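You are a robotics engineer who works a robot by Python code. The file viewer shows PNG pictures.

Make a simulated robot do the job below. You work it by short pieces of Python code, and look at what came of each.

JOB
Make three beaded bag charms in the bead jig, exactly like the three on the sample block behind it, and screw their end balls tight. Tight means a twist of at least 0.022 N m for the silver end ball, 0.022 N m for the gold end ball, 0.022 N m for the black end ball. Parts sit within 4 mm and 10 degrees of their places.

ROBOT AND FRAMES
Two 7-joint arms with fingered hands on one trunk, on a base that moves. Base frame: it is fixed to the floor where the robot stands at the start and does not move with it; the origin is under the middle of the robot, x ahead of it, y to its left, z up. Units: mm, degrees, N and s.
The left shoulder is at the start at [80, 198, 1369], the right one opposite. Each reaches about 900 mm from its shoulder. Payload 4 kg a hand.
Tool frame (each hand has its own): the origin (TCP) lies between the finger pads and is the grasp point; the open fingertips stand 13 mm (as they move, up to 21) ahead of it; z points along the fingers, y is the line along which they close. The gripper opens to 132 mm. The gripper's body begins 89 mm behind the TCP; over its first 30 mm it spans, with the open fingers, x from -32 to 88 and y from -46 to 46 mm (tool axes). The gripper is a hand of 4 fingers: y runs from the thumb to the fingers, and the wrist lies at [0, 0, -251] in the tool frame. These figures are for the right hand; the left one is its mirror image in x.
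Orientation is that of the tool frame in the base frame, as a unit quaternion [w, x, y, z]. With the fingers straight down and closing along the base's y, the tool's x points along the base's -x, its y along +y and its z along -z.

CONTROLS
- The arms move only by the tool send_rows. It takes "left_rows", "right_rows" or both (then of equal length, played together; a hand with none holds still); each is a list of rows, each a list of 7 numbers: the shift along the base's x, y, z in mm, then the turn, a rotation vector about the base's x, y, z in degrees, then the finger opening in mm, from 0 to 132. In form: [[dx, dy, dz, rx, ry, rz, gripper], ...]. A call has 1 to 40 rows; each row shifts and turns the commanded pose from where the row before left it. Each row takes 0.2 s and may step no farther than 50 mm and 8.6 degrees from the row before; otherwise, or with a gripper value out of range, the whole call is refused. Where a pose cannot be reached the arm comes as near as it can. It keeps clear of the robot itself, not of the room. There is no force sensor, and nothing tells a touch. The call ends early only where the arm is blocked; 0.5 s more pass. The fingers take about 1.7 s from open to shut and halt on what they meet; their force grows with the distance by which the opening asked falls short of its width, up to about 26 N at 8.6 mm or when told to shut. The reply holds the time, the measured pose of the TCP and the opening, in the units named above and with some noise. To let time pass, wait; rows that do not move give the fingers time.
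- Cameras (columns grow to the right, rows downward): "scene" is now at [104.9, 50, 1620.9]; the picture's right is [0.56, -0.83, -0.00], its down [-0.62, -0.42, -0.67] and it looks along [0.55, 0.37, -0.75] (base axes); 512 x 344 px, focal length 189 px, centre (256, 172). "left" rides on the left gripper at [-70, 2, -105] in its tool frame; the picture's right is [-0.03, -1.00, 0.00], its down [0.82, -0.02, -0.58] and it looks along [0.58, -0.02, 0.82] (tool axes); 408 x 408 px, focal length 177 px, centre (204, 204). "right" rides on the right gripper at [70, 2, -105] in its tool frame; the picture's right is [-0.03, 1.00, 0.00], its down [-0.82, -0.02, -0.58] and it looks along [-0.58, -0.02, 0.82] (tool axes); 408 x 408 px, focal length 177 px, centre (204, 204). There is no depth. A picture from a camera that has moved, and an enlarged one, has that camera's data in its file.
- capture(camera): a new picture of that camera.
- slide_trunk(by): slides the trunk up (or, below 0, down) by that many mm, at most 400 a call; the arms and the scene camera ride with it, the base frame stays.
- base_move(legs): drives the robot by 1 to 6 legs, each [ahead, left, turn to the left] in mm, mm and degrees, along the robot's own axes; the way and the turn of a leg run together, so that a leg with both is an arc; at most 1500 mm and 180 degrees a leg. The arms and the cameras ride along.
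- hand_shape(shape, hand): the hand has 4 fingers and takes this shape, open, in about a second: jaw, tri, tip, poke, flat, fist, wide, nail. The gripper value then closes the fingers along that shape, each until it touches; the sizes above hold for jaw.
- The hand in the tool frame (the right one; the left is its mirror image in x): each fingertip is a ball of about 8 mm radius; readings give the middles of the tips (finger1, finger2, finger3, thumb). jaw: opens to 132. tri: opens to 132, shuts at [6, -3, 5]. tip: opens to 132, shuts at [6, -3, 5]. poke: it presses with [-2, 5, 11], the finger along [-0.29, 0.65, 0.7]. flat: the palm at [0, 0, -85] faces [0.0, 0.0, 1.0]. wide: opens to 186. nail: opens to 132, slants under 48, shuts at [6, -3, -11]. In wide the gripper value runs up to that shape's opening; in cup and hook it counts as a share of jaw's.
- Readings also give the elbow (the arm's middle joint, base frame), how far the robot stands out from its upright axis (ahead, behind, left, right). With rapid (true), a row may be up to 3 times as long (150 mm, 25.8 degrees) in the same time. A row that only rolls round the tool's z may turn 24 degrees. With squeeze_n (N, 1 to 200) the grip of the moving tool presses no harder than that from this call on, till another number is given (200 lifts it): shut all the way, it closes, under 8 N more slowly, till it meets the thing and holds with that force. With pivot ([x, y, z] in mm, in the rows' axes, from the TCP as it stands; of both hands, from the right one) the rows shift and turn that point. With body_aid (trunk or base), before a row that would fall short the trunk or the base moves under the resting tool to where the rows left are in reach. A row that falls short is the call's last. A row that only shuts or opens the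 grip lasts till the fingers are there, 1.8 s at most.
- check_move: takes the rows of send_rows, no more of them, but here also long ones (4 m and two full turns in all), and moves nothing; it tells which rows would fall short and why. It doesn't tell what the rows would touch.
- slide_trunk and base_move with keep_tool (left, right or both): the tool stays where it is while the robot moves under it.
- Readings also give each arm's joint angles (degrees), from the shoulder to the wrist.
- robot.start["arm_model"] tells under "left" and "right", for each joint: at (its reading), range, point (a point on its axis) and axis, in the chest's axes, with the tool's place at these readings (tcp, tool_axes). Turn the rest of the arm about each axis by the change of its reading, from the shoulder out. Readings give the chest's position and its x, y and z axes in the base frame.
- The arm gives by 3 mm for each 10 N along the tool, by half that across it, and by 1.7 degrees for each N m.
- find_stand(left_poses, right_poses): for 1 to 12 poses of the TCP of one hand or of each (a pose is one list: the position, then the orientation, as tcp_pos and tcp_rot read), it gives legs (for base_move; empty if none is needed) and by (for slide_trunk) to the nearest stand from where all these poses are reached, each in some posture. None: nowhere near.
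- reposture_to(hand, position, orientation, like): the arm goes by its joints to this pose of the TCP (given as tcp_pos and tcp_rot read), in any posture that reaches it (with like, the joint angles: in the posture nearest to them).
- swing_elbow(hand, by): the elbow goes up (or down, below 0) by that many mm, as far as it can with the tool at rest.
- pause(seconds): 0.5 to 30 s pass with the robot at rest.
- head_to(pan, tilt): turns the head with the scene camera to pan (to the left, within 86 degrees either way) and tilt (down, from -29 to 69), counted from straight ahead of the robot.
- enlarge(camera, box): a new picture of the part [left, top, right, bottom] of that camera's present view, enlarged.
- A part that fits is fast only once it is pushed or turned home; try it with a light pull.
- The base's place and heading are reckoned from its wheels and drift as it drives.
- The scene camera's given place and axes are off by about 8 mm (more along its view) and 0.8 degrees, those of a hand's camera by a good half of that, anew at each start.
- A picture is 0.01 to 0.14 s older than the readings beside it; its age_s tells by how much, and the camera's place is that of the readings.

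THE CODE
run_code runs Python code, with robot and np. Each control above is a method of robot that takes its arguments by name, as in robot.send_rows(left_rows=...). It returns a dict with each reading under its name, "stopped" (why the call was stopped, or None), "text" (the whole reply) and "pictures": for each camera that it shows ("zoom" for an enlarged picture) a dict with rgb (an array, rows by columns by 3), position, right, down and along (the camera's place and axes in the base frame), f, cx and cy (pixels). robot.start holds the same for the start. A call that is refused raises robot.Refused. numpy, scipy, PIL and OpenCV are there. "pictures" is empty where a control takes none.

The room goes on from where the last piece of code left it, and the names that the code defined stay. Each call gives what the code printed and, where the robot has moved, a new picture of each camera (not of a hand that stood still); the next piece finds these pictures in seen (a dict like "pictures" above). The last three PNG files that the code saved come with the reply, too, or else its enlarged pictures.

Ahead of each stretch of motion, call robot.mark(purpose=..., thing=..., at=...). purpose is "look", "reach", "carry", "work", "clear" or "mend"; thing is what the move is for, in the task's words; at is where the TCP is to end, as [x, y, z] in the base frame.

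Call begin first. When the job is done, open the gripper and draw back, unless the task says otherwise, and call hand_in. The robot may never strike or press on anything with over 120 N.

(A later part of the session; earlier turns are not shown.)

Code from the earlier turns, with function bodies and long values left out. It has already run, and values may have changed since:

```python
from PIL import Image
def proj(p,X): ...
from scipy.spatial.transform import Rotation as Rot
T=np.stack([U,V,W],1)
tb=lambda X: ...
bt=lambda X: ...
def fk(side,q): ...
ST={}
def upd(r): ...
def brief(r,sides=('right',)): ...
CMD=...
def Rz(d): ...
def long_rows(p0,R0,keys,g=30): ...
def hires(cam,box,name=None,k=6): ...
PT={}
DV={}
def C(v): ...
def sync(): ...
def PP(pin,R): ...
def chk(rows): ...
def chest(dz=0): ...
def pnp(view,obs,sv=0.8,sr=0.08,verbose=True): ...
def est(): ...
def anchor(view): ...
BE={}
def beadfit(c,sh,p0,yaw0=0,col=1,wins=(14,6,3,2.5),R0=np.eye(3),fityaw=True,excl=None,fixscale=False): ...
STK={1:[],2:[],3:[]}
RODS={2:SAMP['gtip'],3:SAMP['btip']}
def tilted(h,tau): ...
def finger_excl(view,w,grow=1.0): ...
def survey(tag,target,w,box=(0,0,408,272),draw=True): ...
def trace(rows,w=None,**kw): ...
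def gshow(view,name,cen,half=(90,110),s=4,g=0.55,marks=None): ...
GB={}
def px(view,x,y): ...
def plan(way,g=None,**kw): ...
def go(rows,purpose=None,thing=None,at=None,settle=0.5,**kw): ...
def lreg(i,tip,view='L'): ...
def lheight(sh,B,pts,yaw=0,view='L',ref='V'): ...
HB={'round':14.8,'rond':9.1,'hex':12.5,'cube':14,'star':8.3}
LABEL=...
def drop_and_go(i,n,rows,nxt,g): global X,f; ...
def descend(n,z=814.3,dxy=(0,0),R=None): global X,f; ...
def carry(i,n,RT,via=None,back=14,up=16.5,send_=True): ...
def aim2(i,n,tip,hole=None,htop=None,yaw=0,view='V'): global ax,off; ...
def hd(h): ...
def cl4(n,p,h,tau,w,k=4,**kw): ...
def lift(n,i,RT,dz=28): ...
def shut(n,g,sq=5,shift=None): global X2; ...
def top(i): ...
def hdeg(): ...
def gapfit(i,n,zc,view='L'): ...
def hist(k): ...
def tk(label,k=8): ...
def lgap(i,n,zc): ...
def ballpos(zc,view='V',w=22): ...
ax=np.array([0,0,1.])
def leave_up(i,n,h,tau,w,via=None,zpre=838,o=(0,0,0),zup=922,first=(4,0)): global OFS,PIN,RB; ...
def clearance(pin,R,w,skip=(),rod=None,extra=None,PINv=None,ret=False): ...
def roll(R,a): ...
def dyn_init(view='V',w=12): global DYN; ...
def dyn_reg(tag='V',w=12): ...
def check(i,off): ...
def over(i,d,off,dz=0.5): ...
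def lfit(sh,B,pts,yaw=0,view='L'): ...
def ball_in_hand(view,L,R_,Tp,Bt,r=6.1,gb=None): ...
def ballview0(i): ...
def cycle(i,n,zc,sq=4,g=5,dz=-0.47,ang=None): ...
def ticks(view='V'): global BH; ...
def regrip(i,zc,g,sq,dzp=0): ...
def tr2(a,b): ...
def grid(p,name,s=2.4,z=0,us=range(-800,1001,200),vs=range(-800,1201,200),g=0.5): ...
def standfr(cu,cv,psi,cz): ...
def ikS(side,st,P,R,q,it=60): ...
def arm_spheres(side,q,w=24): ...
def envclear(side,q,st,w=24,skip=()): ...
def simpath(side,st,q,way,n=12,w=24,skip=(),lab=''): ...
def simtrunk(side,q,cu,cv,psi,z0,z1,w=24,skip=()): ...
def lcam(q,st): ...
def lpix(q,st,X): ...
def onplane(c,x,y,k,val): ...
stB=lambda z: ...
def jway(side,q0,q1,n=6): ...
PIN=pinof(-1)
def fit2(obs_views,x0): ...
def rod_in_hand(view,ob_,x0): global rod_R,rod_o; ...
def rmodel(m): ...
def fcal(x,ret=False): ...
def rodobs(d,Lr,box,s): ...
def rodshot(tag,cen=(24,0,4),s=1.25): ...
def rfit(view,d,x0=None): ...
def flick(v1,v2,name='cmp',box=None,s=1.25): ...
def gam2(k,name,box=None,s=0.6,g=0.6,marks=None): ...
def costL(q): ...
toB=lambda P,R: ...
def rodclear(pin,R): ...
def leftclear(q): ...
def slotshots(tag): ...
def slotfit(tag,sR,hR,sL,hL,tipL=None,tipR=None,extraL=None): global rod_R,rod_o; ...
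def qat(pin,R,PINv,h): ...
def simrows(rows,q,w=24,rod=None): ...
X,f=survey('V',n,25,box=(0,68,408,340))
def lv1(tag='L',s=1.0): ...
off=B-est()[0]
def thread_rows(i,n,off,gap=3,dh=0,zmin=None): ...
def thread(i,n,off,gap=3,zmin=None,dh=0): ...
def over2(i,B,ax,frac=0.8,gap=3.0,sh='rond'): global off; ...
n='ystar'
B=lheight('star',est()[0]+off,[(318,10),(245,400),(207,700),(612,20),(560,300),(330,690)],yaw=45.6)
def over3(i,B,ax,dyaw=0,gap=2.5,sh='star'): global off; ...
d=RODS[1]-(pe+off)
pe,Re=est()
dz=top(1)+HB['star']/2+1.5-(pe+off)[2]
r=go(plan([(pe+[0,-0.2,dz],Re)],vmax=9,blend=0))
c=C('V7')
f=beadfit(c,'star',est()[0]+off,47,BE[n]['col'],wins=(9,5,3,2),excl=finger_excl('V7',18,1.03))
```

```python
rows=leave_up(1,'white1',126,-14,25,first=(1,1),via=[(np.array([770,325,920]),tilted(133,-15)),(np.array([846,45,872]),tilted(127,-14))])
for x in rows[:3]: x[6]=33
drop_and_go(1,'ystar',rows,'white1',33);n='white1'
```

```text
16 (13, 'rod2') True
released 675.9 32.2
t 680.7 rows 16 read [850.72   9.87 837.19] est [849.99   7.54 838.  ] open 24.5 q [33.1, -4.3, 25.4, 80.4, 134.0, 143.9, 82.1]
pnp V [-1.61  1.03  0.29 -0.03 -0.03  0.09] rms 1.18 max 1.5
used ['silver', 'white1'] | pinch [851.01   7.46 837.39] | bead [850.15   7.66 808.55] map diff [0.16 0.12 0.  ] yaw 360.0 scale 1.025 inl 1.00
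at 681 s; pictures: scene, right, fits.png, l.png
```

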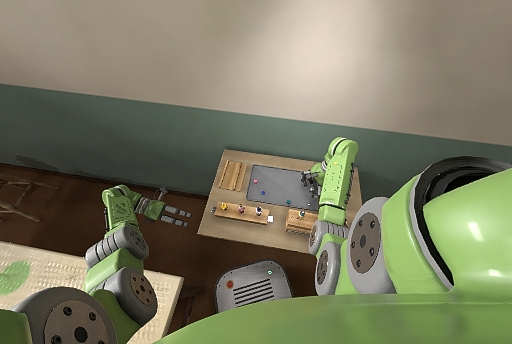

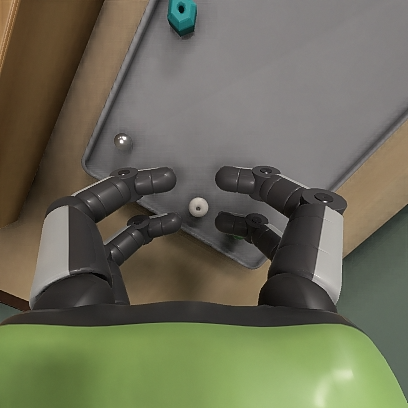

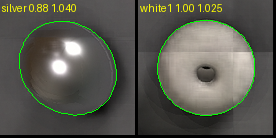

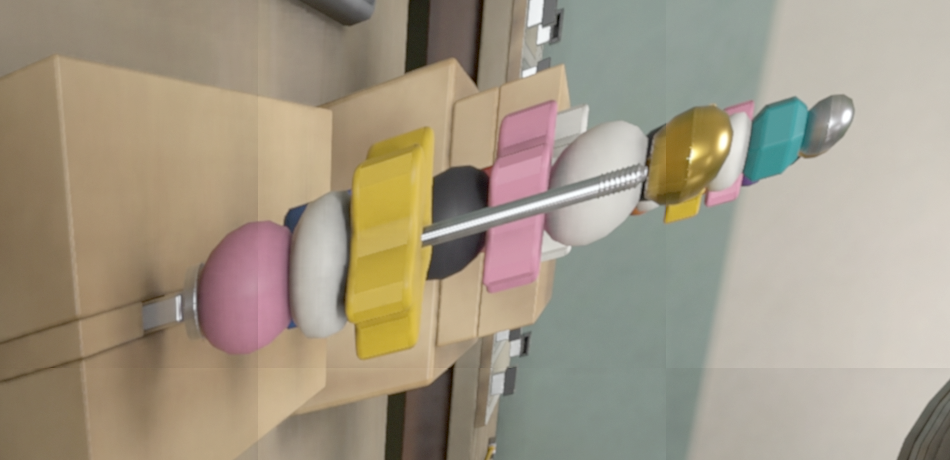

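```python
descend(n,z=812.2);print(ST['right_fingertips'],est()[1].T@(X-est()[0]))
```

```text
t 682.3 rows 3 read [850.32   9.73 813.88] est [850.15   7.66 812.2 ] open 24.8 q [32.9, -2.4, 21.0, 79.4, 138.7, 137.0, 86.8]
pnp V [-1.34  1.28 -1.67 -0.02 -0.02  0.01] rms 0.25 max 0.4
used ['silver', 'white1'] | pinch [850.97   8.83 815.97] | bead [850.07   7.42 808.55] map diff [ 0.08 -0.13  0.  ] yaw 360.0 scale 1.034 inl 1.00
bead - pinch [-0.9  -1.41 -7.42]
[[18.2, 20.3, -10.7], [-17.9, 20.4, -11.2], [-17.1, -19.8, -10.4], [18.0, -20.0, -10.1]] [-2.37 -1.55  7.06]
at 684 s; pictures: scene, right, v.png
```

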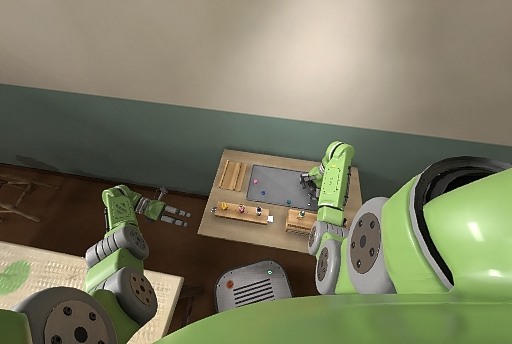

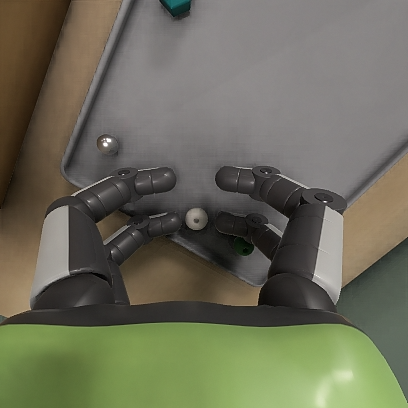

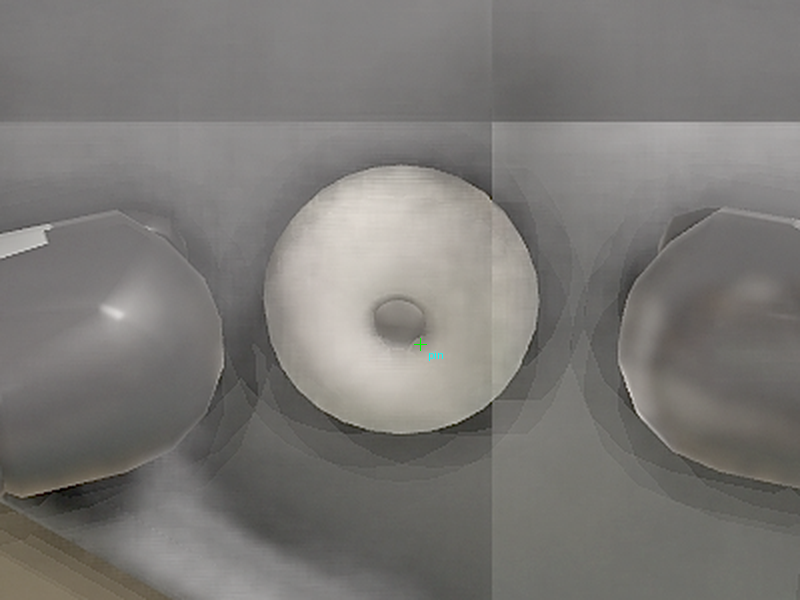

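```python
CMD['right'][0]=CMD['right'][0]+T@np.array([-0.1,-0.9,-2.4]);print(X-est()[0])
shut(n,8,4,shift=(-1.2,-0.3,-1.0));Image.open('g.png').save('g0.png')
RT=tilted(126,-14);lift(n,1,RT)
```

```text
[-0.8  -0.51 -5.02]
686.4 11.6 [[18.3, 9.5, -13.0], [-17.9, 12.2, -10.3], [-17.8, -16.1, -11.0], [18.2, -12.4, -12.2]]
687.0 11.6 [[18.3, 9.5, -13.0], [-17.9, 12.2, -10.3], [-17.8, -16.1, -11.0], [18.2, -12.4, -12.2]]
t 688.8 rows 4 read [849.72   9.83 839.28] est [849.67   7.63 840.57] open 10.7 q [33.2, -4.9, 26.0, 81.0, 133.1, 145.1, 81.3]
[[18.3, 9.5, -13.0], [-18.5, 12.7, -10.1], [-18.7, -14.8, -10.8], [18.2, -12.4, -12.2]]
at 689 s; pictures: scene, right, g0.png, g.png
```

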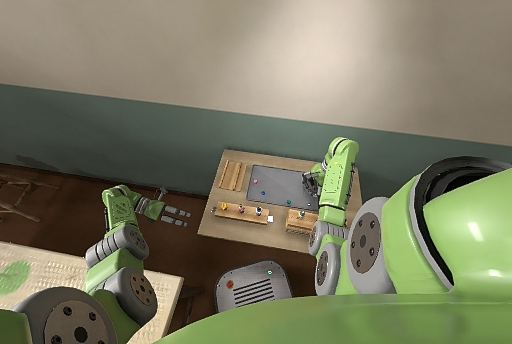

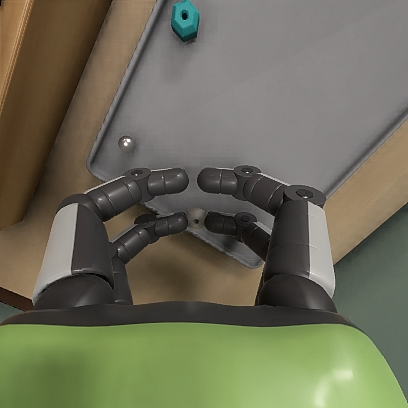

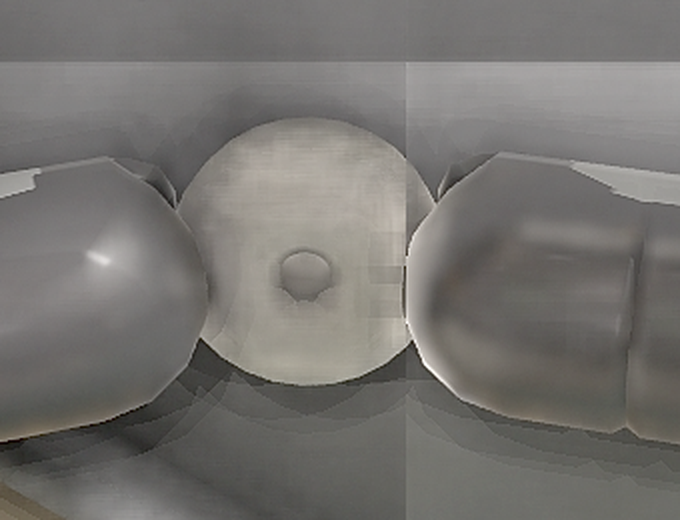

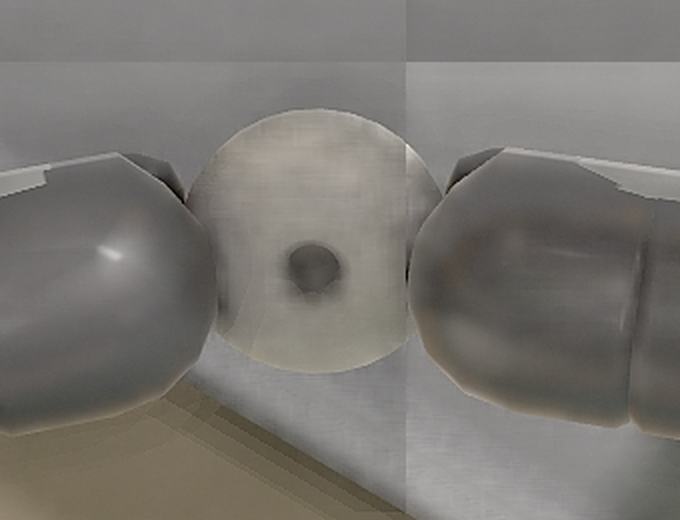

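```python
BE[n]['off'][2]=-6.0
rows=carry(1,n,RT,via=[(np.array([830,120,885]),RT),(np.array([760,325,910]),RT)],back=14,up=17)
```

```text
15 (13, 'rod2')
t 693.1 rows 15 read [684.41 359.4  909.67] est [685.97 356.02 913.  ] open 10.7 q [-28.2, -1.3, 17.9, 100.2, 136.2, 146.0, 144.8]
pnp V [-2.15  1.87 -0.26 -0.04 -0.05  0.02] rms 0.28 max 0.5
used ['pinkH', 'blueD'] pinch [684.43 356.3  910.01]
at 693 s; pictures: scene, right, v.png, l.png
```

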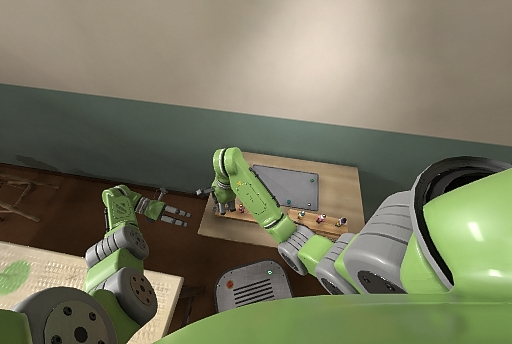

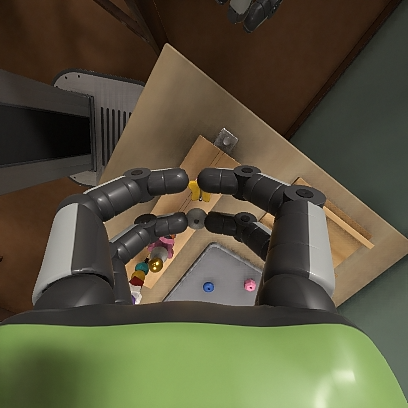

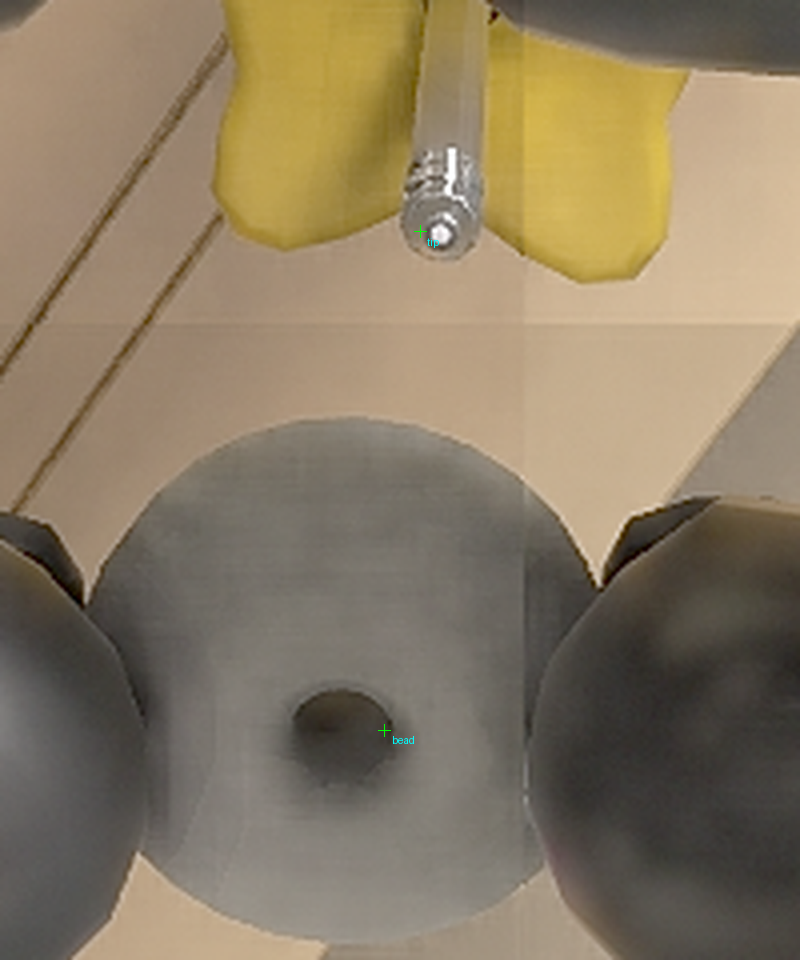

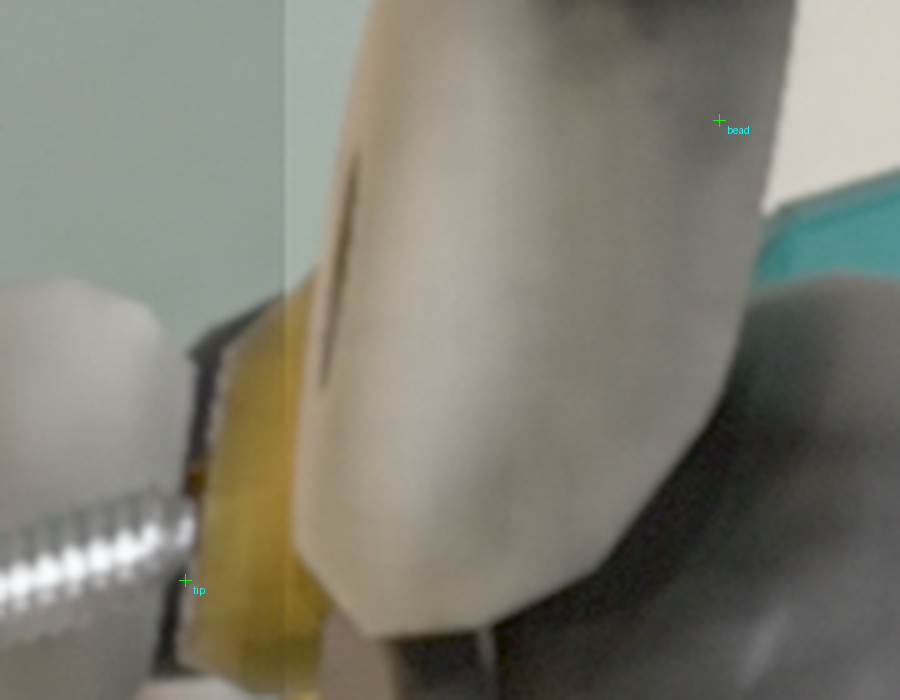

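```python
d=aim2(1,n,(441,234),(344,735),3.4)
lreg(1,(195,524));B=lheight('rond',est()[0]+off,[(297,500),(312,290),(345,120),(370,636),(480,628),(600,565),(725,390),(770,170)])
print('B',B,'above tip',B[2]-HB['rond']/2-RODS[1][2],'shift',RODS[1]-B,'hole',onplane(C('L'),*px('L',340,272),1,B[1]))
if np.linalg.norm(ax[:2])<0.08: over2(1,B,ax,frac=0.3,gap=2.8)
```

```text
tip [678.35 367.69 896.  ] moved [0.61 0.34 0.  ]
bead [683.34 355.62 904.01] off [-1.09 -0.67 -6.  ] yaw 0.0 scale 1.006 inl 0.68 lean [ 1.41 -2.28] shift [-4.88 11.88 -3.46]
left shift [ 0.12  0.4   0.3  -0.01 -0.    0.01]
along ray [0.54] res [4.19 3.75 3.16 5.51 4.61 4.73 6.25 2.04]
B [683.45 355.42 903.52] above tip 2.9740639568634606 shift [-5.11 12.27 -7.52] hole [683.11 355.42 898.91]
landmarks ['pinkH', 'blueD', 'whiteR', 'gold']
(25, 'rod2')
t 694.5 rows 3 read [680.63 370.1  911.69] est [679.35 368.52 909.83] open 10.7 q [-30.2, 0.0, 17.6, 99.3, 135.6, 145.5, 146.8]
dyn ['d_pinkH', 'd_blueD', 'd_whiteR', 'd_gold'] [-0.58  1.57 -1.02 -0.02  0.02 -0.05] rms 0.53
bead - tip [ 0.3  -1.34  8.9 ]
at 695 s; pictures: scene, right, fits.png, v.png, l.png
```

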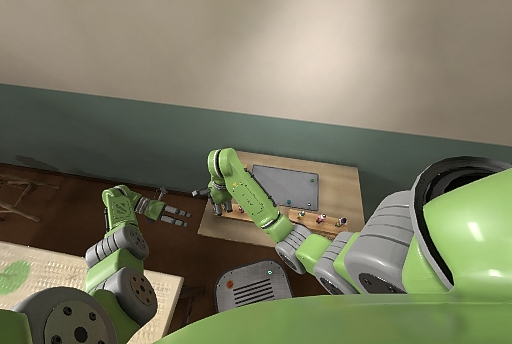

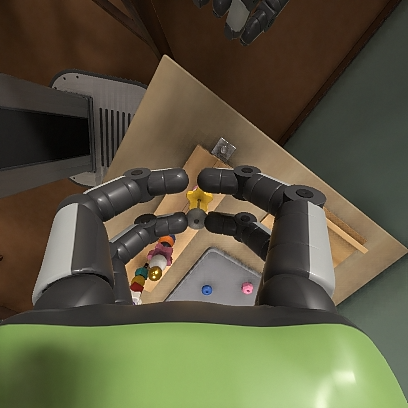

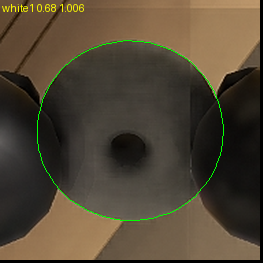

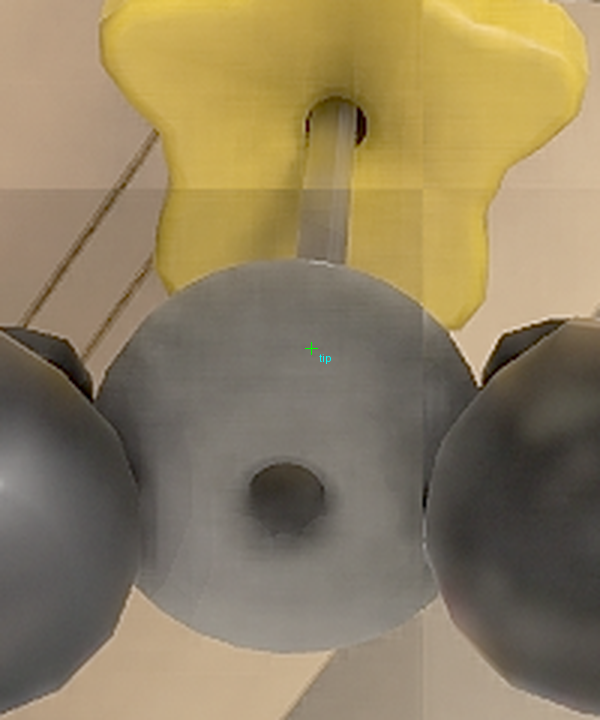

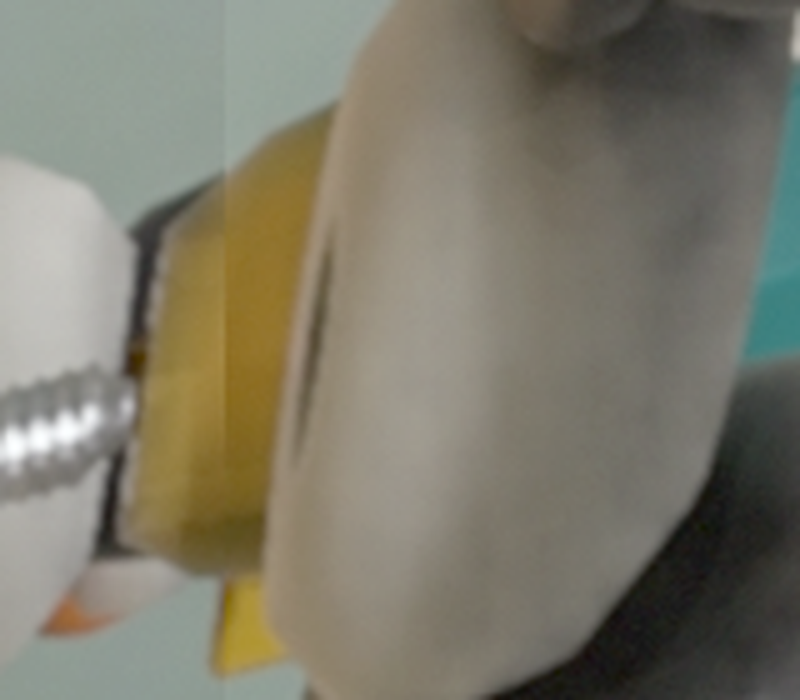

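```python
thread(1,n,off,gap=2.5)
for tau in(-14,-22,-30):
    print(tau,[(h,cl4('teal2',np.r_[BE['teal2']['p'][:2],812.5],h,tau,24,k=1,skip=('teal2',))) for h in(112.6,172.6,232.6,292.6,352.6,52.6)])
for tau in(-14,-22,-28):
    print('thread',tau,[(h,cl4('teal2',np.array([679.3,369,887]),h,tau,24,k=1,rod=1),[int(x) for x in(qat([679.3,369,915],tilted(h,tau),PIN,h)[1],*qat([679.3,369,915],tilted(h,tau),PIN,h)[0][4:])]) for h in(156.6,216.6,276.6,336.6,396.6)])
```

```text
t 696.5 rows 5 read [681.06 371.66 882.19] est [679.27 368.65 881.73] open 10.7 q [-30.4, 1.2, 12.8, 98.1, 142.2, 136.1, 152.8]
-14 [(112.6, [(-20.3, 'block')]), (172.6, [(-3.3, 'block')]), (232.6, [(-19.1, 'block')]), (292.6, [(-21.5, 'block')]), (352.6, [(7.2, 'block')]), (52.6, [(-7.6, 'block')])]
-22 [(112.6, [(-24.6, 'block')]), (172.6, [(-0.3, 'block')]), (232.6, [(-16.1, 'block')]), (292.6, [(-23.6, 'block')]), (352.6, [(-7.5, 'samples')]), (52.6, [(-14.3, 'block')])]
-30 [(112.6, [(-21.8, 'block')]), (172.6, [(2.1, 'block')]), (232.6, [(-12.8, 'block')]), (292.6, [(-24.2, 'block')]), (352.6, [(-19.6, 'samples')]), (52.6, [(-20.7, 'block')])]
thread -14 [(156.6, [(6.2, 'rod2')], [0, 137, 144, 116]), (216.6, [(-0.8, 'rod2')], [0, 125, 147, 53]), (276.6, [(15.3, 'rod2')], [0, 113, 145, -3]), (336.6, [(2.6, 'rod2')], [0, 112, 138, -56]), (396.6, [(15.7, 'rod2')], [0, 129, 126, -109])]
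thread -22 [(156.6, [(2.6, 'rod2')], [0, 143, 146, 112]), (216.6, [(2.7, 'rod2')], [0, 127, 149, 51]), (276.6, [(18.8, 'rod2')], [0, 108, 147, -2]), (336.6, [(4.5, 'rod2')], [0, 104, 137, -53]), (396.6, [(10.7, 'rod2')], [0, 130, 116, -101])]
thread -28 [(156.6, [(0.1, 'rod2')], [0, 147, 148, 109]), (216.6, [(4.8, 'rod2')], [0, 126, 152, 47]), (276.6, [(20.8, 'rod2')], [0, 103, 149, -3]), (336.6, [(6.1, 'rod2')], [0, 98, 137, -51]), (396.6, [(6.6, 'rod2')], [0, 130, 108, -95])]
at 696 s; pictures: scene, right, v.png, l.png
```

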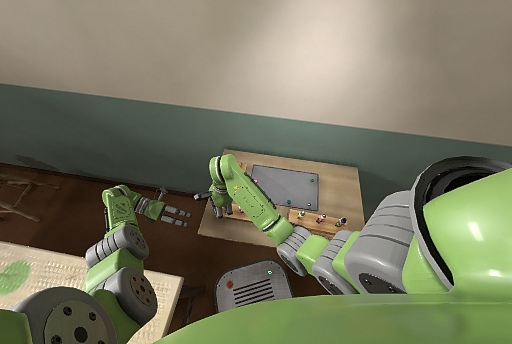

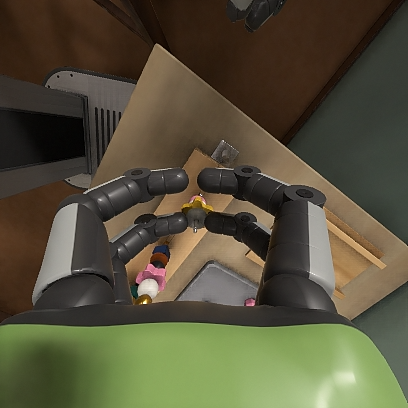

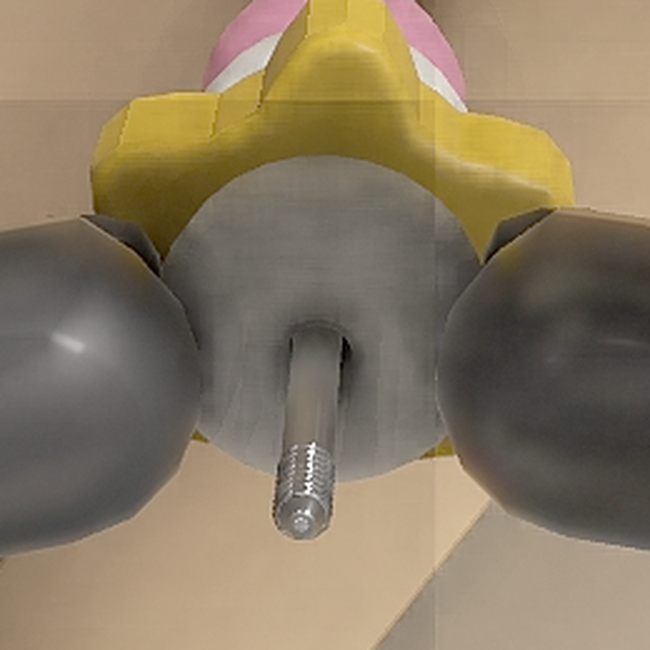

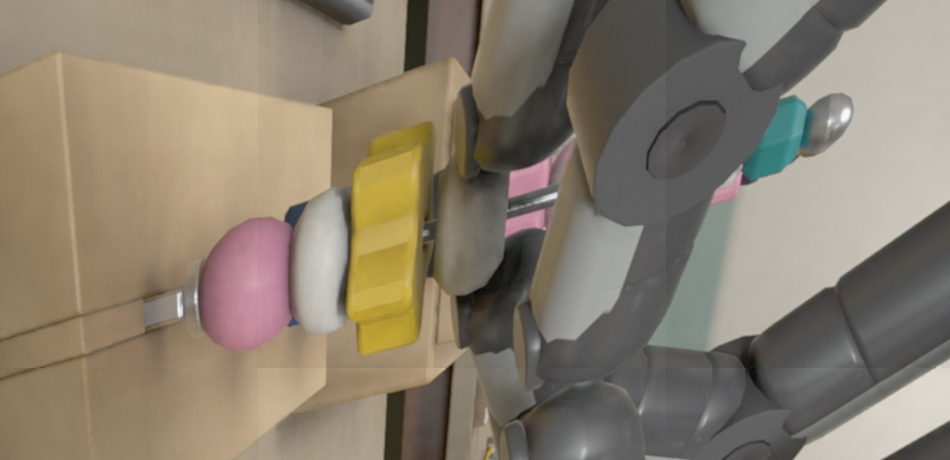

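```python
for tau in(-8,-10,-12,-14): print(tau,cl4('teal2',np.r_[BE['teal2']['p'][:2],812.5],352.6,tau,24,k=3,skip=('teal2',)))
via=[(np.array([770,330,925]),tilted(185,-13)),(np.array([805,235,915]),tilted(265,-12)),(np.array([785,135,875]),tilted(338,-11))]
rows=leave_up(1,'teal2',352.6,-11,24,first=(1,1),via=via)
qR=np.array(ST['right_joint angles']);_=simrows(rows,qR,24,rod=1)
```

```text
-8 [(7.8, 'rim'), (16.0, 'block'), (18.3, 'samples')]
-10 [(7.7, 'rim'), (13.1, 'block'), (15.5, 'samples')]
-12 [(7.6, 'rim'), (10.1, 'block'), (12.8, 'samples')]
-14 [(7.2, 'block'), (7.5, 'rim'), (9.0, 'samples')]
33 (16, 'samples') True
[680. 369. 895.] [-30.   1.  15.  99. 138. 142. 149.] e0 hand 31rod2 arm 57 left 105 J3 [  81. -197. -168.]
[683. 368. 919.] [-30.   0.  20.  98. 132. 150. 142.] e0 hand 36rod2 arm 57 left 116 J3 [  78. -199. -168.]
[694. 363. 922.] [-28.  -2.  27.  92. 130. 153. 130.] e0 hand 26rod2 arm 58 left 126 J3 [  73. -202. -168.]
[706. 358. 923.] [-26.  -4.  35.  85. 130. 154. 120.] e0 hand 19rod2 arm 62 left 135 J3 [  66. -205. -167.]
[718. 353. 923.] [-24.  -7.  43.  77. 130. 153. 111.] e0 hand 20rod2 arm 68 left 143 J3 [  59. -207. -167.]
[730. 348. 924.] [-23.  -9.  51.  69. 130. 152. 103.] e0 hand 26rod2 arm 77 left 151 J3 [  53. -209. -166.]
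[741. 343. 924.] [-22. -10.  57.  61. 131. 150.  95.] e0 hand 25rod2 arm 87 left 160 J3 [  49. -210. -165.]
[752. 338. 924.] [-20. -11.  63.  53. 131. 148.  87.] e0 hand 30rod2 arm 98 left 169 J3 [  47. -210. -165.]
[762. 333. 925.] [-19. -11.  68.  45. 132. 146.  80.] e0 hand 38rod2 arm 108 left 179 J3 [  48. -210. -165.]
[771. 328. 925.] [-19. -11.  72.  39. 131. 144.  72.] e0 hand 46rod2 arm 118 left 189 J3 [  48. -209. -165.]
[776. 320. 924.] [-18. -12.  76.  35. 131. 142.  65.] e0 hand 52rod2 arm 125 left 195 J3 [  45. -209. -165.]
[780. 312. 923.] [-17. -12.  78.  32. 130. 141.  57.] e0 hand 50rod2 arm 131 left 195 J3 [  43. -210. -164.]
[784. 304. 922.] [-17. -13.  80.  30. 129. 140.  49.] e0 hand 49rod2 arm 130 left 195 J3 [  40. -210. -163.]
[787. 295. 921.] [-16. -14.  82.  28. 128. 139.  41.] e0 hand 47rod2 arm 129 left 195 J3 [  38. -211. -163.]
[791. 287. 920.] [-16. -15.  83.  28. 126. 139.  33.] e0 hand 48rod2 arm 128 left 195 J3 [  34. -211. -162.]
[794. 278. 919.] [-15. -17.  84.  29. 125. 138.  25.] e0 hand 53rod2 arm 127 left 195 J3 [  30. -212. -161.]
[796. 269. 918.] [-15. -18.  84.  30. 124. 137.  17.] e0 hand 58rod3 arm 126 left 195 J3 [  26. -212. -159.]
[799. 259. 917.] [-14. -20.  84.  32. 123. 137.  10.] e0 hand 56rod3 arm 126 left 195 J3 [  21. -213. -158.]
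[802. 249. 916.] [-13. -22.  85.  35. 122. 136.   2.] e0 hand 59rod3 arm 125 left 195 J3 [  15. -214. -156.]
[804. 239. 915.] [-12. -24.  84.  37. 121. 134.  -6.] e0 hand 64rod3 arm 124 left 195 J3 [  10. -214. -153.]
[804. 230. 913.] [-12. -27.  84.  41. 121. 133. -13.] e0 hand 61rod3 arm 121 left 195 J3 [   3. -214. -150.]
[801. 221. 909.] [-11. -29.  83.  45. 122. 131. -20.] e0 hand 56rod3 arm 117 left 195 J3 [  -4. -215. -146.]
[798. 211. 904.] [-10. -32.  82.  49. 122. 129. -27.] e0 hand 55rod3 arm 111 left 195 J3 [ -10. -215. -143.]
[796. 202. 900.] [ -9. -34.  81.  53. 124. 127. -34.] e0 hand 59rod3 arm 107 left 195 J3 [ -16. -214. -139.]
[794. 191. 896.] [ -8. -37.  79.  57. 125. 124. -41.] e0 hand 56block arm 103 left 195 J3 [ -22. -213. -135.]
[791. 181. 892.] [ -7. -39.  77.  61. 126. 122. -48.] e0 hand 48block arm 91 left 195 J3 [ -27. -212. -131.]
[790. 170. 888.] [ -5. -40.  76.  64. 128. 119. -56.] e0 hand 37block arm 80 left 195 J3 [ -31. -209. -128.]
[788. 160. 884.] [ -3. -42.  74.  68. 130. 117. -64.] e0 hand 30block arm 70 left 195 J3 [ -35. -206. -125.]
[786. 148. 880.] [ -1. -43.  71.  71. 133. 115. -72.] e0 hand 29block arm 60 left 195 J3 [ -37. -202. -123.]
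[785. 137. 875.] [  1. -44.  69.  75. 135. 113. -80.] e0 hand 30block arm 50 left 195 J3 [ -39. -197. -122.]
[778. 124. 860.] [  3. -44.  65.  78. 138. 109. -88.] e0 hand 23block arm 30 left 195 J3 [ -40. -192. -120.]
[771. 113. 844.] [  6. -45.  60.  81. 141. 105. -94.] e0 hand 18block arm 12 left 195 J3 [ -40. -188. -120.]
[768. 108. 838.] [  7. -44.  57.  83. 142. 105. -97.] e0 hand 16samples arm 5 left 195 J3 [ -38. -186. -122.]
at 696 s; pictures: scene
```

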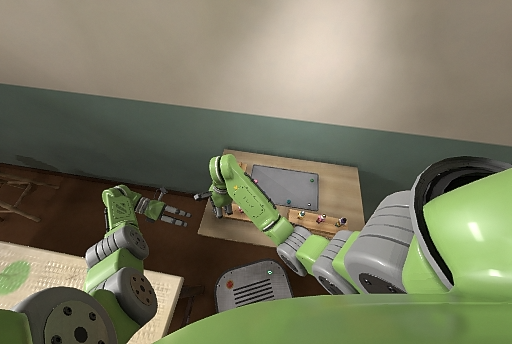

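```python
pe,Re=est();RB=tilted(352.6,-8);OFS=np.zeros(3);pre=np.r_[BE['teal2']['p'][:2]+[14,2],842]
way=[(np.r_[pe[:2]+[1,1],922],Re),(np.array([775,330,925]),tilted(185,-13)),(np.array([825,240,905]),tilted(265,-10)),(np.array([810,140,868]),tilted(335,-8)),(pre,RB)]
rows=plan(way,24,blend=0.7,wmax=8.2);print(len(rows),min(trace(rows,rod=1)),chk(rows))
drop_and_go(1,'white1',rows,'teal2',24);n='teal2'
qR=np.array(ST['right_joint angles']);print(np.round(fk('right',qR)[2][[2,3,4,5]]),tb(ST['right_elbow']))
```

```text
right hand would fall short: row 30 (row 30: the arm would meet the robot's body; short by 5.0 mm and 2.0 degrees; another posture of the arm reaches the last pose; with body_aid the robot looks for a place from which the rows are in reach)
right fingertips at the last pose, as now bent (base frame): [[716.0, 406.0, 850.0], [683.0, 394.0, 843.0], [676.0, 420.0, 842.0], [711.0, 427.0, 849.0]]
31 (19, 'rod2') False
released 697.5 22.6
right hand would fall short: row 30 (row 30: the arm would meet the robot's body; short by 5.0 mm and 2.0 degrees; another posture of the arm reaches the last pose; with body_aid the robot looks for a place from which the rows are in reach)
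right fingertips at the last pose, as now bent (base frame): [[719.0, 396.0, 848.0], [685.0, 386.0, 842.0], [674.0, 425.0, 842.0], [709.0, 434.0, 847.0]]
Traceback (most recent call last):
  File "code346", line 5, in <module>
    drop_and_go(1,'white1',rows,'teal2',24);n='teal2'
    ~~~~~~~~~~~^^^^^^^^^^^^^^^^^^^^^^^^^^^^
  File "code112", line 5, in go
    if not chk(rows): raise RuntimeError('not in reach')
                      ^^^^^^^^^^^^^^^^^^^^^^^^^^^^^^^^^^
RuntimeError: not in reach
at 697 s; pictures: scene, right
```

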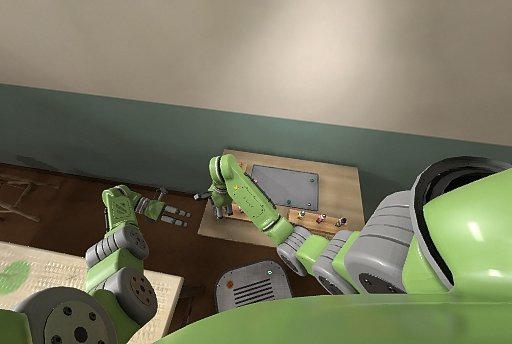

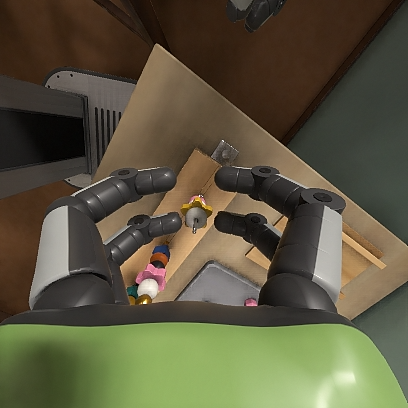

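```python
print(STK[1]);pe,Re=est()
def longchk(way,dz):
    keys=[PP(np.array(p,float)-[0,0,dz],R) for p,R in way];rows=long_rows(*CMD['right'][:2],keys,24)
    t=robot.check_move(right_rows=rows)['text'];return t.split('\n')[0][:160]
for dz in(45,72):
    w1=[(pe+[0,0,dz],Re),(np.array([775,330,925]),tilted(185,-13)),(np.array([825,240,905]),tilted(265,-10)),(np.array([810,140,868]),tilted(335,-8)),(np.r_[BE['teal2']['p'][:2],838],tilted(352.6,-8)),(np.r_[BE['teal2']['p'][:2],812],tilted(352.6,-8))]
    print(dz,'teal',longchk(w1,dz))
    w2=w1+[(np.array([790,200,900]),tilted(370,-8)),(np.array([740,350,915]),tilted(390,-8)),(np.array([679,369,915]),tilted(396.6,-8)),(np.array([679,369,887]),tilted(396.6,-8)),(np.array([679,369,925]),tilted(396.6,-8)),(np.array([780,320,920]),tilted(390,-5)),(np.array([800,80,870]),tilted(378,-3)),(np.array([770.7,20,838]),tilted(375,-3)),(np.array([770.7,20,812]),tilted(375,-3))]
    print(dz,'ball',longchk(w2,dz))
```

```text
['pinkR', 'white2', 'ystar', 'white1']
45 teal every row is in reach
45 ball every row is in reach
72 teal every row is in reach
72 ball every row is in reach
at 697 s; pictures: scene
```

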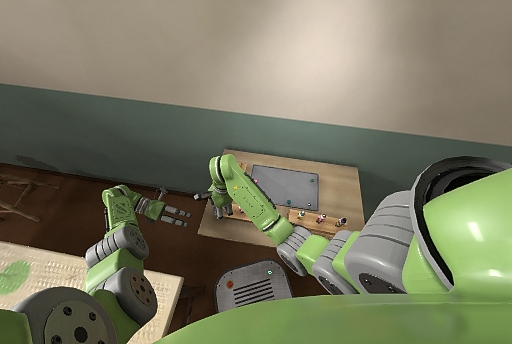

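```python
robot.mark(purpose='clear',thing='white flat bead',at=[float(x) for x in CMD['right'][0]+[0,0,58]])
r=upd(robot.slide_trunk(by=58));brief(r,('right','left'));print(sync());cc,Cm=chest();stW=(tb(cc),T.T@Cm)
pre=np.r_[BE['teal2']['p'][:2]+[3,0],838]
way=[(np.array([775,335,932]),tilted(185,-13)),(np.array([822,240,905]),tilted(265,-10)),(np.array([803,138,868]),tilted(335,-8)),(pre,RB)]
rows=plan(way,24,blend=0.7,wmax=8.2);print(len(rows),min(trace(rows)),chk(rows))
n='teal2';r=go(rows,'reach',LABEL[n],PP(np.r_[BE[n]['p'][:2],813],RB)[0])
X,f=survey('V',n,24,box=(0,68,408,340))
qR=np.array(ST['right_joint angles']);print(np.round(fk('right',qR)[2][[2,3,4,5]]),tb(ST['right_elbow']))
hires('left',[136,0,408,136],'LH');DV['LH']=DV['LU'].copy();c=C('LH');gam2('LH','l',box=(200,0,1400,700),s=1.1,marks={k:proj(c,PT[k]) for k in('jig_fl','jig_nl','jig_fr')}|{'tip':proj(c,bt(RODS[1]))})
```

```text
t 698.8 stopped None chest [243.0, 291.0, 1418.9]
right [468.7, 618.0, 933.1] [-0.114, 0.268, 0.956, 0.032] open 22.7 q [-30.3, 1.3, 12.9, 98.0, 142.1, 136.2, 152.7]
   tips [[17.8, 19.7, -11.2], [-18.0, 19.9, -10.4], [-18.1, -20.0, -10.7], [18.0, -20.1, -10.8]]
left [363.8, 712.4, 886.3] [0.159, -0.054, 0.857, -0.488] open 19.1 q [25.3, 16.8, 25.0, 26.1, 146.8, 160.8, 134.8]
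   tips [[-18.6, 18.2, 5.3], [17.7, 17.8, 5.4], [17.7, -18.1, 5.6], [-17.5, -18.5, 5.0]]
(array([680.75, 371.2 , 940.02]), array([[-0.57,  0.81, -0.14],
       [ 0.79,  0.59,  0.19],
       [ 0.23, -0.  , -0.97]]))
30 (18, 'teal2') True
t 705.7 rows 30 read [770.56 108.76 836.83] est [770.77 108.47 838.  ] open 22.7 q [8.0, -32.3, 41.0, 81.0, 146.2, 98.9, -95.7]
pnp V [ 2.   -0.85  0.07  0.01  0.02  0.  ] rms 0.15 max 0.2
used ['teal2'] | pinch [769.59 105.53 836.61] | bead [767.73 108.51 810.25] map diff [-0.04  0.05  0.  ] yaw 23.1 scale 0.996 inl 0.95
[[ -12. -187. -142.]
 [  49. -195. -302.]
 [ 146. -208. -339.]
 [ 351. -237. -339.]] [ 463.43   20.15 1117.2 ]
at 706 s; pictures: scene, right, left, fits.png, l.png
```

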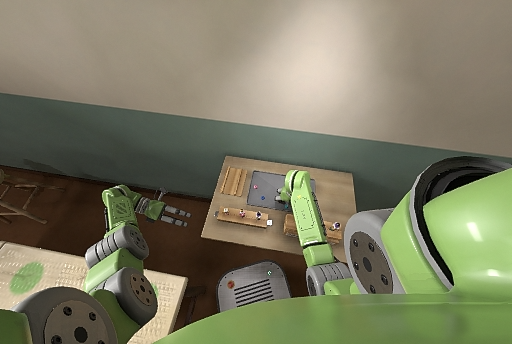

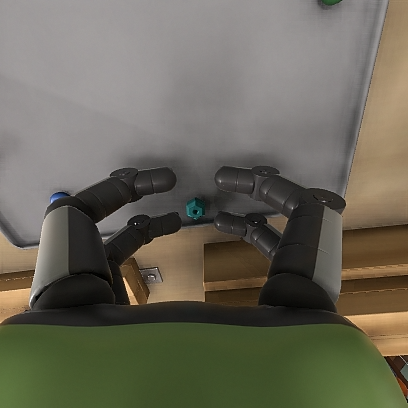

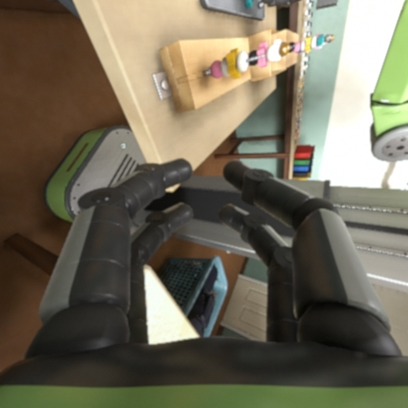

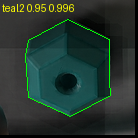

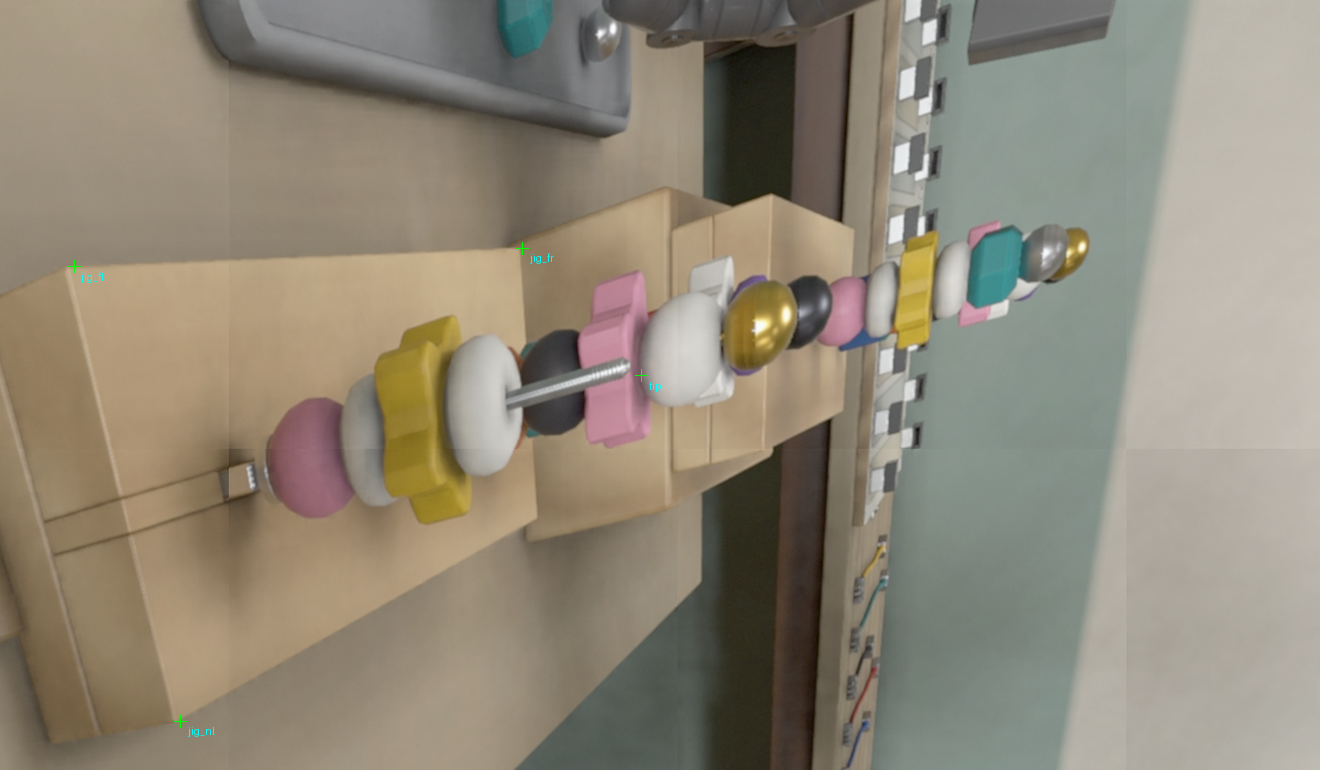

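```python
pnp('LH',{k:(200+x/1.1,y/1.1) for k,(x,y) in dict(jig_fl=(69,266),jig_nl=(173,721),jig_fr=(520,248)).items()},sv=2,sr=0.15);DV['LU']=DV['LH'].copy()
print('tip',[onplane(C('LH'),200+629/1.1,367/1.1,2,896.1)])
LBOX=[204,0,340,136]
def lv1(tag='L',s=1.4):
    hires('left',[136,0,340,136],tag);DV[tag]=DV['LU'].copy();gam2(tag,'l',box=(350,150,1224,560),s=s);GB[tag]=(350,150,s)
RB=tilted(353,-8);descend(n,z=812.6);print(ST['right_fingertips'],est()[1].T@(X-est()[0]))
```

```text
pnp LH [ 0.85 -1.27  1.34 -0.16  0.01 -0.11] rms 0.92 max 1.9
tip [array([679.62, 371.9 , 896.1 ])]
t 707.2 rows 3 read [768.6  111.66 812.96] est [767.73 108.51 812.6 ] open 22.7 q [7.7, -30.0, 37.7, 78.2, 148.6, 94.2, -93.0]
pnp V [ 2.24 -0.5   0.07  0.01  0.02 -0.  ] rms 0.12 max 0.2
used ['teal2'] | pinch [768.74 109.12 812.89] | bead [767.73 108.5  810.25] map diff [-0.04  0.04  0.  ] yaw 22.3 scale 0.998 inl 0.77
bead - pinch [-1.01 -0.61 -2.64]
[[17.8, 19.7, -11.2], [-18.1, 20.5, -10.6], [-18.1, -20.0, -10.7], [18.0, -20.1, -10.8]] [-1.28  0.74  2.49]
at 707 s; pictures: scene, right, v.png
```

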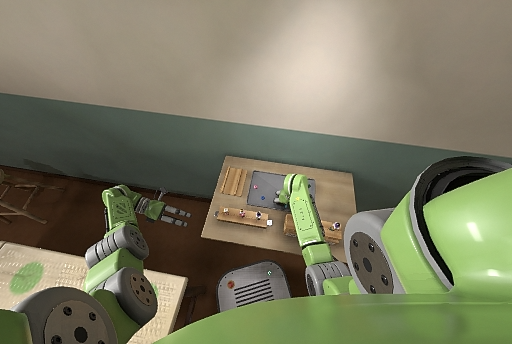

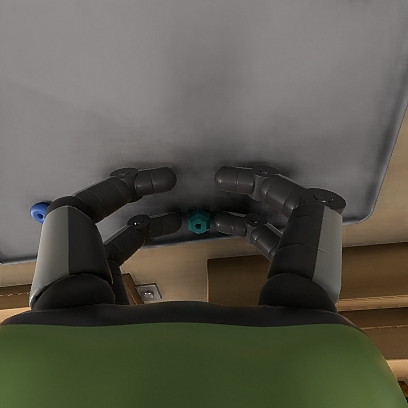

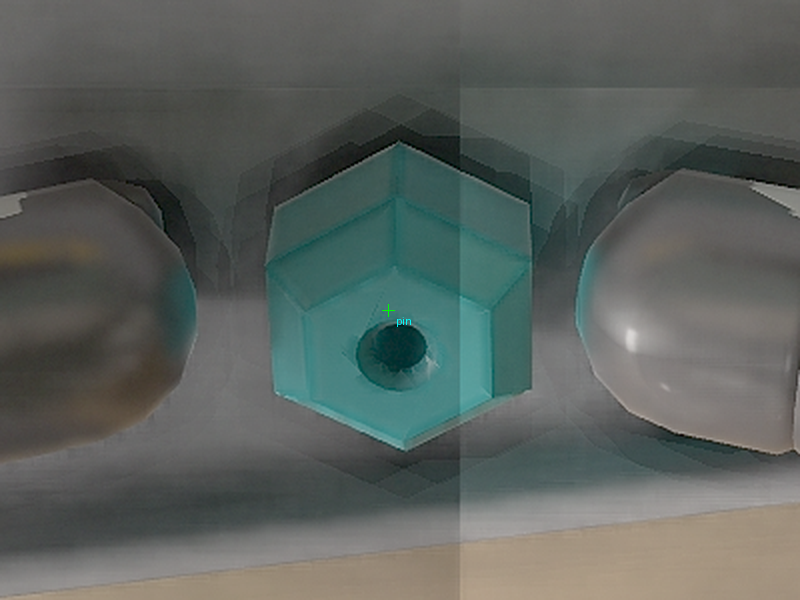

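```python
shut(n,9,4,shift=(-1.0,-0.6,-0.3));Image.open('g.png').save('g0.png')
RT=tilted(353+(6.6-22.5)+60,-8);lift(n,1,RT)
```

```text
712.6 14.4 [[18.6, 11.4, -13.5], [-18.0, 14.0, -10.4], [-17.5, -15.2, -11.5], [18.3, -14.9, -12.5]]
713.1 14.4 [[18.6, 11.4, -13.5], [-18.0, 14.0, -10.4], [-17.5, -15.2, -11.5], [18.3, -14.9, -12.5]]
t 714.8 rows 4 read [769.62 109.76 842.12] est [767.74 108.52 840.59] open 14.4 q [7.8, -33.0, 41.5, 81.9, 146.1, 100.0, -96.0]
[[18.6, 11.4, -13.5], [-18.0, 14.0, -10.4], [-17.5, -15.2, -11.5], [18.3, -14.9, -12.5]]
at 715 s; pictures: scene, right, g0.png, g.png
```

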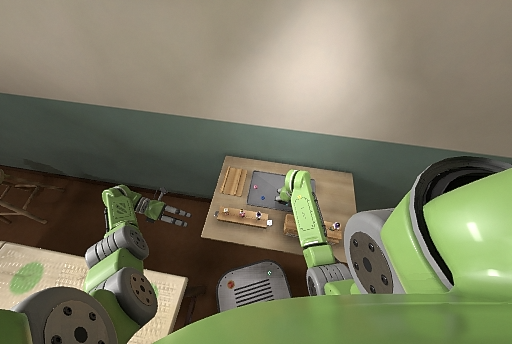

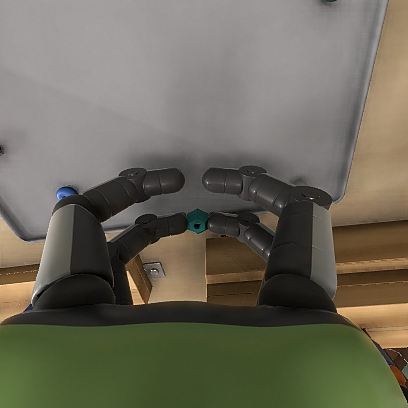

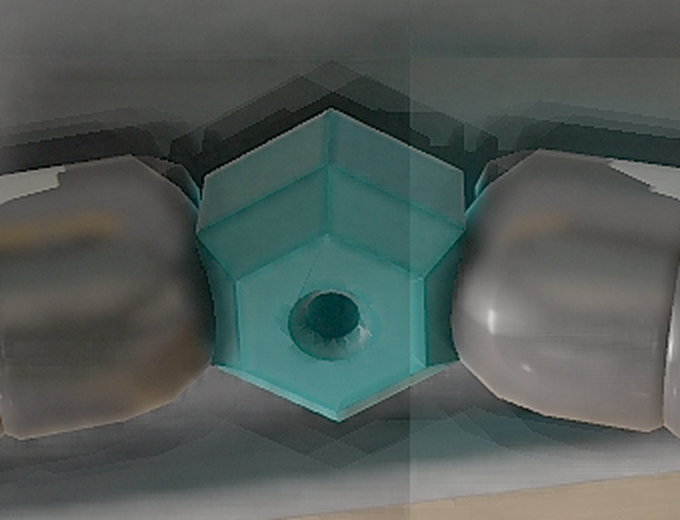

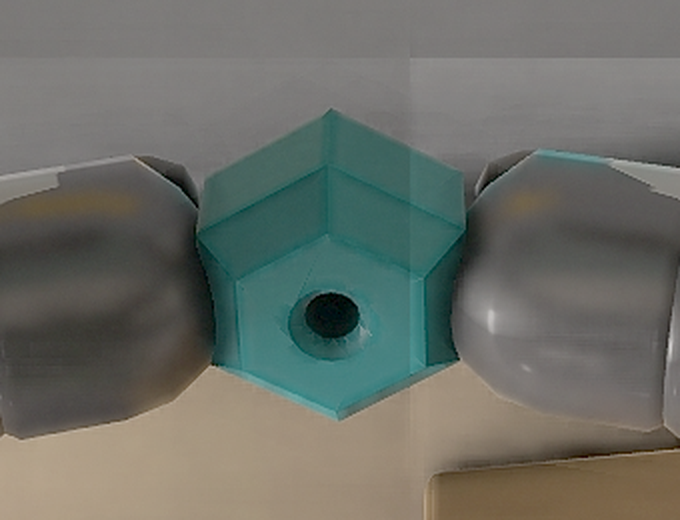

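```python
RODS[1]=np.array([679.2,368.8,896.1])
rows=carry(1,n,RT,via=[(np.array([795,150,872]),tilted(360,-8)),(np.array([790,300,915]),tilted(382,-8)),(np.array([735,368,918]),tilted(395,-8))],back=14,up=16)
```

```text
14 (20, 'rod2')
t 718.5 rows 14 read [667.84 363.65 911.72] est [668.03 360.36 912.1 ] open 14.4 q [-38.0, -19.5, 48.0, 72.4, 138.2, 114.5, -102.2]
pnp V [ 0.58  1.61  1.14 -0.04 -0.    0.02] rms 0.36 max 0.5
used ['pinkH', 'blueD'] pinch [667.26 361.25 911.95]
at 718 s; pictures: scene, right, v.png, l.png
```

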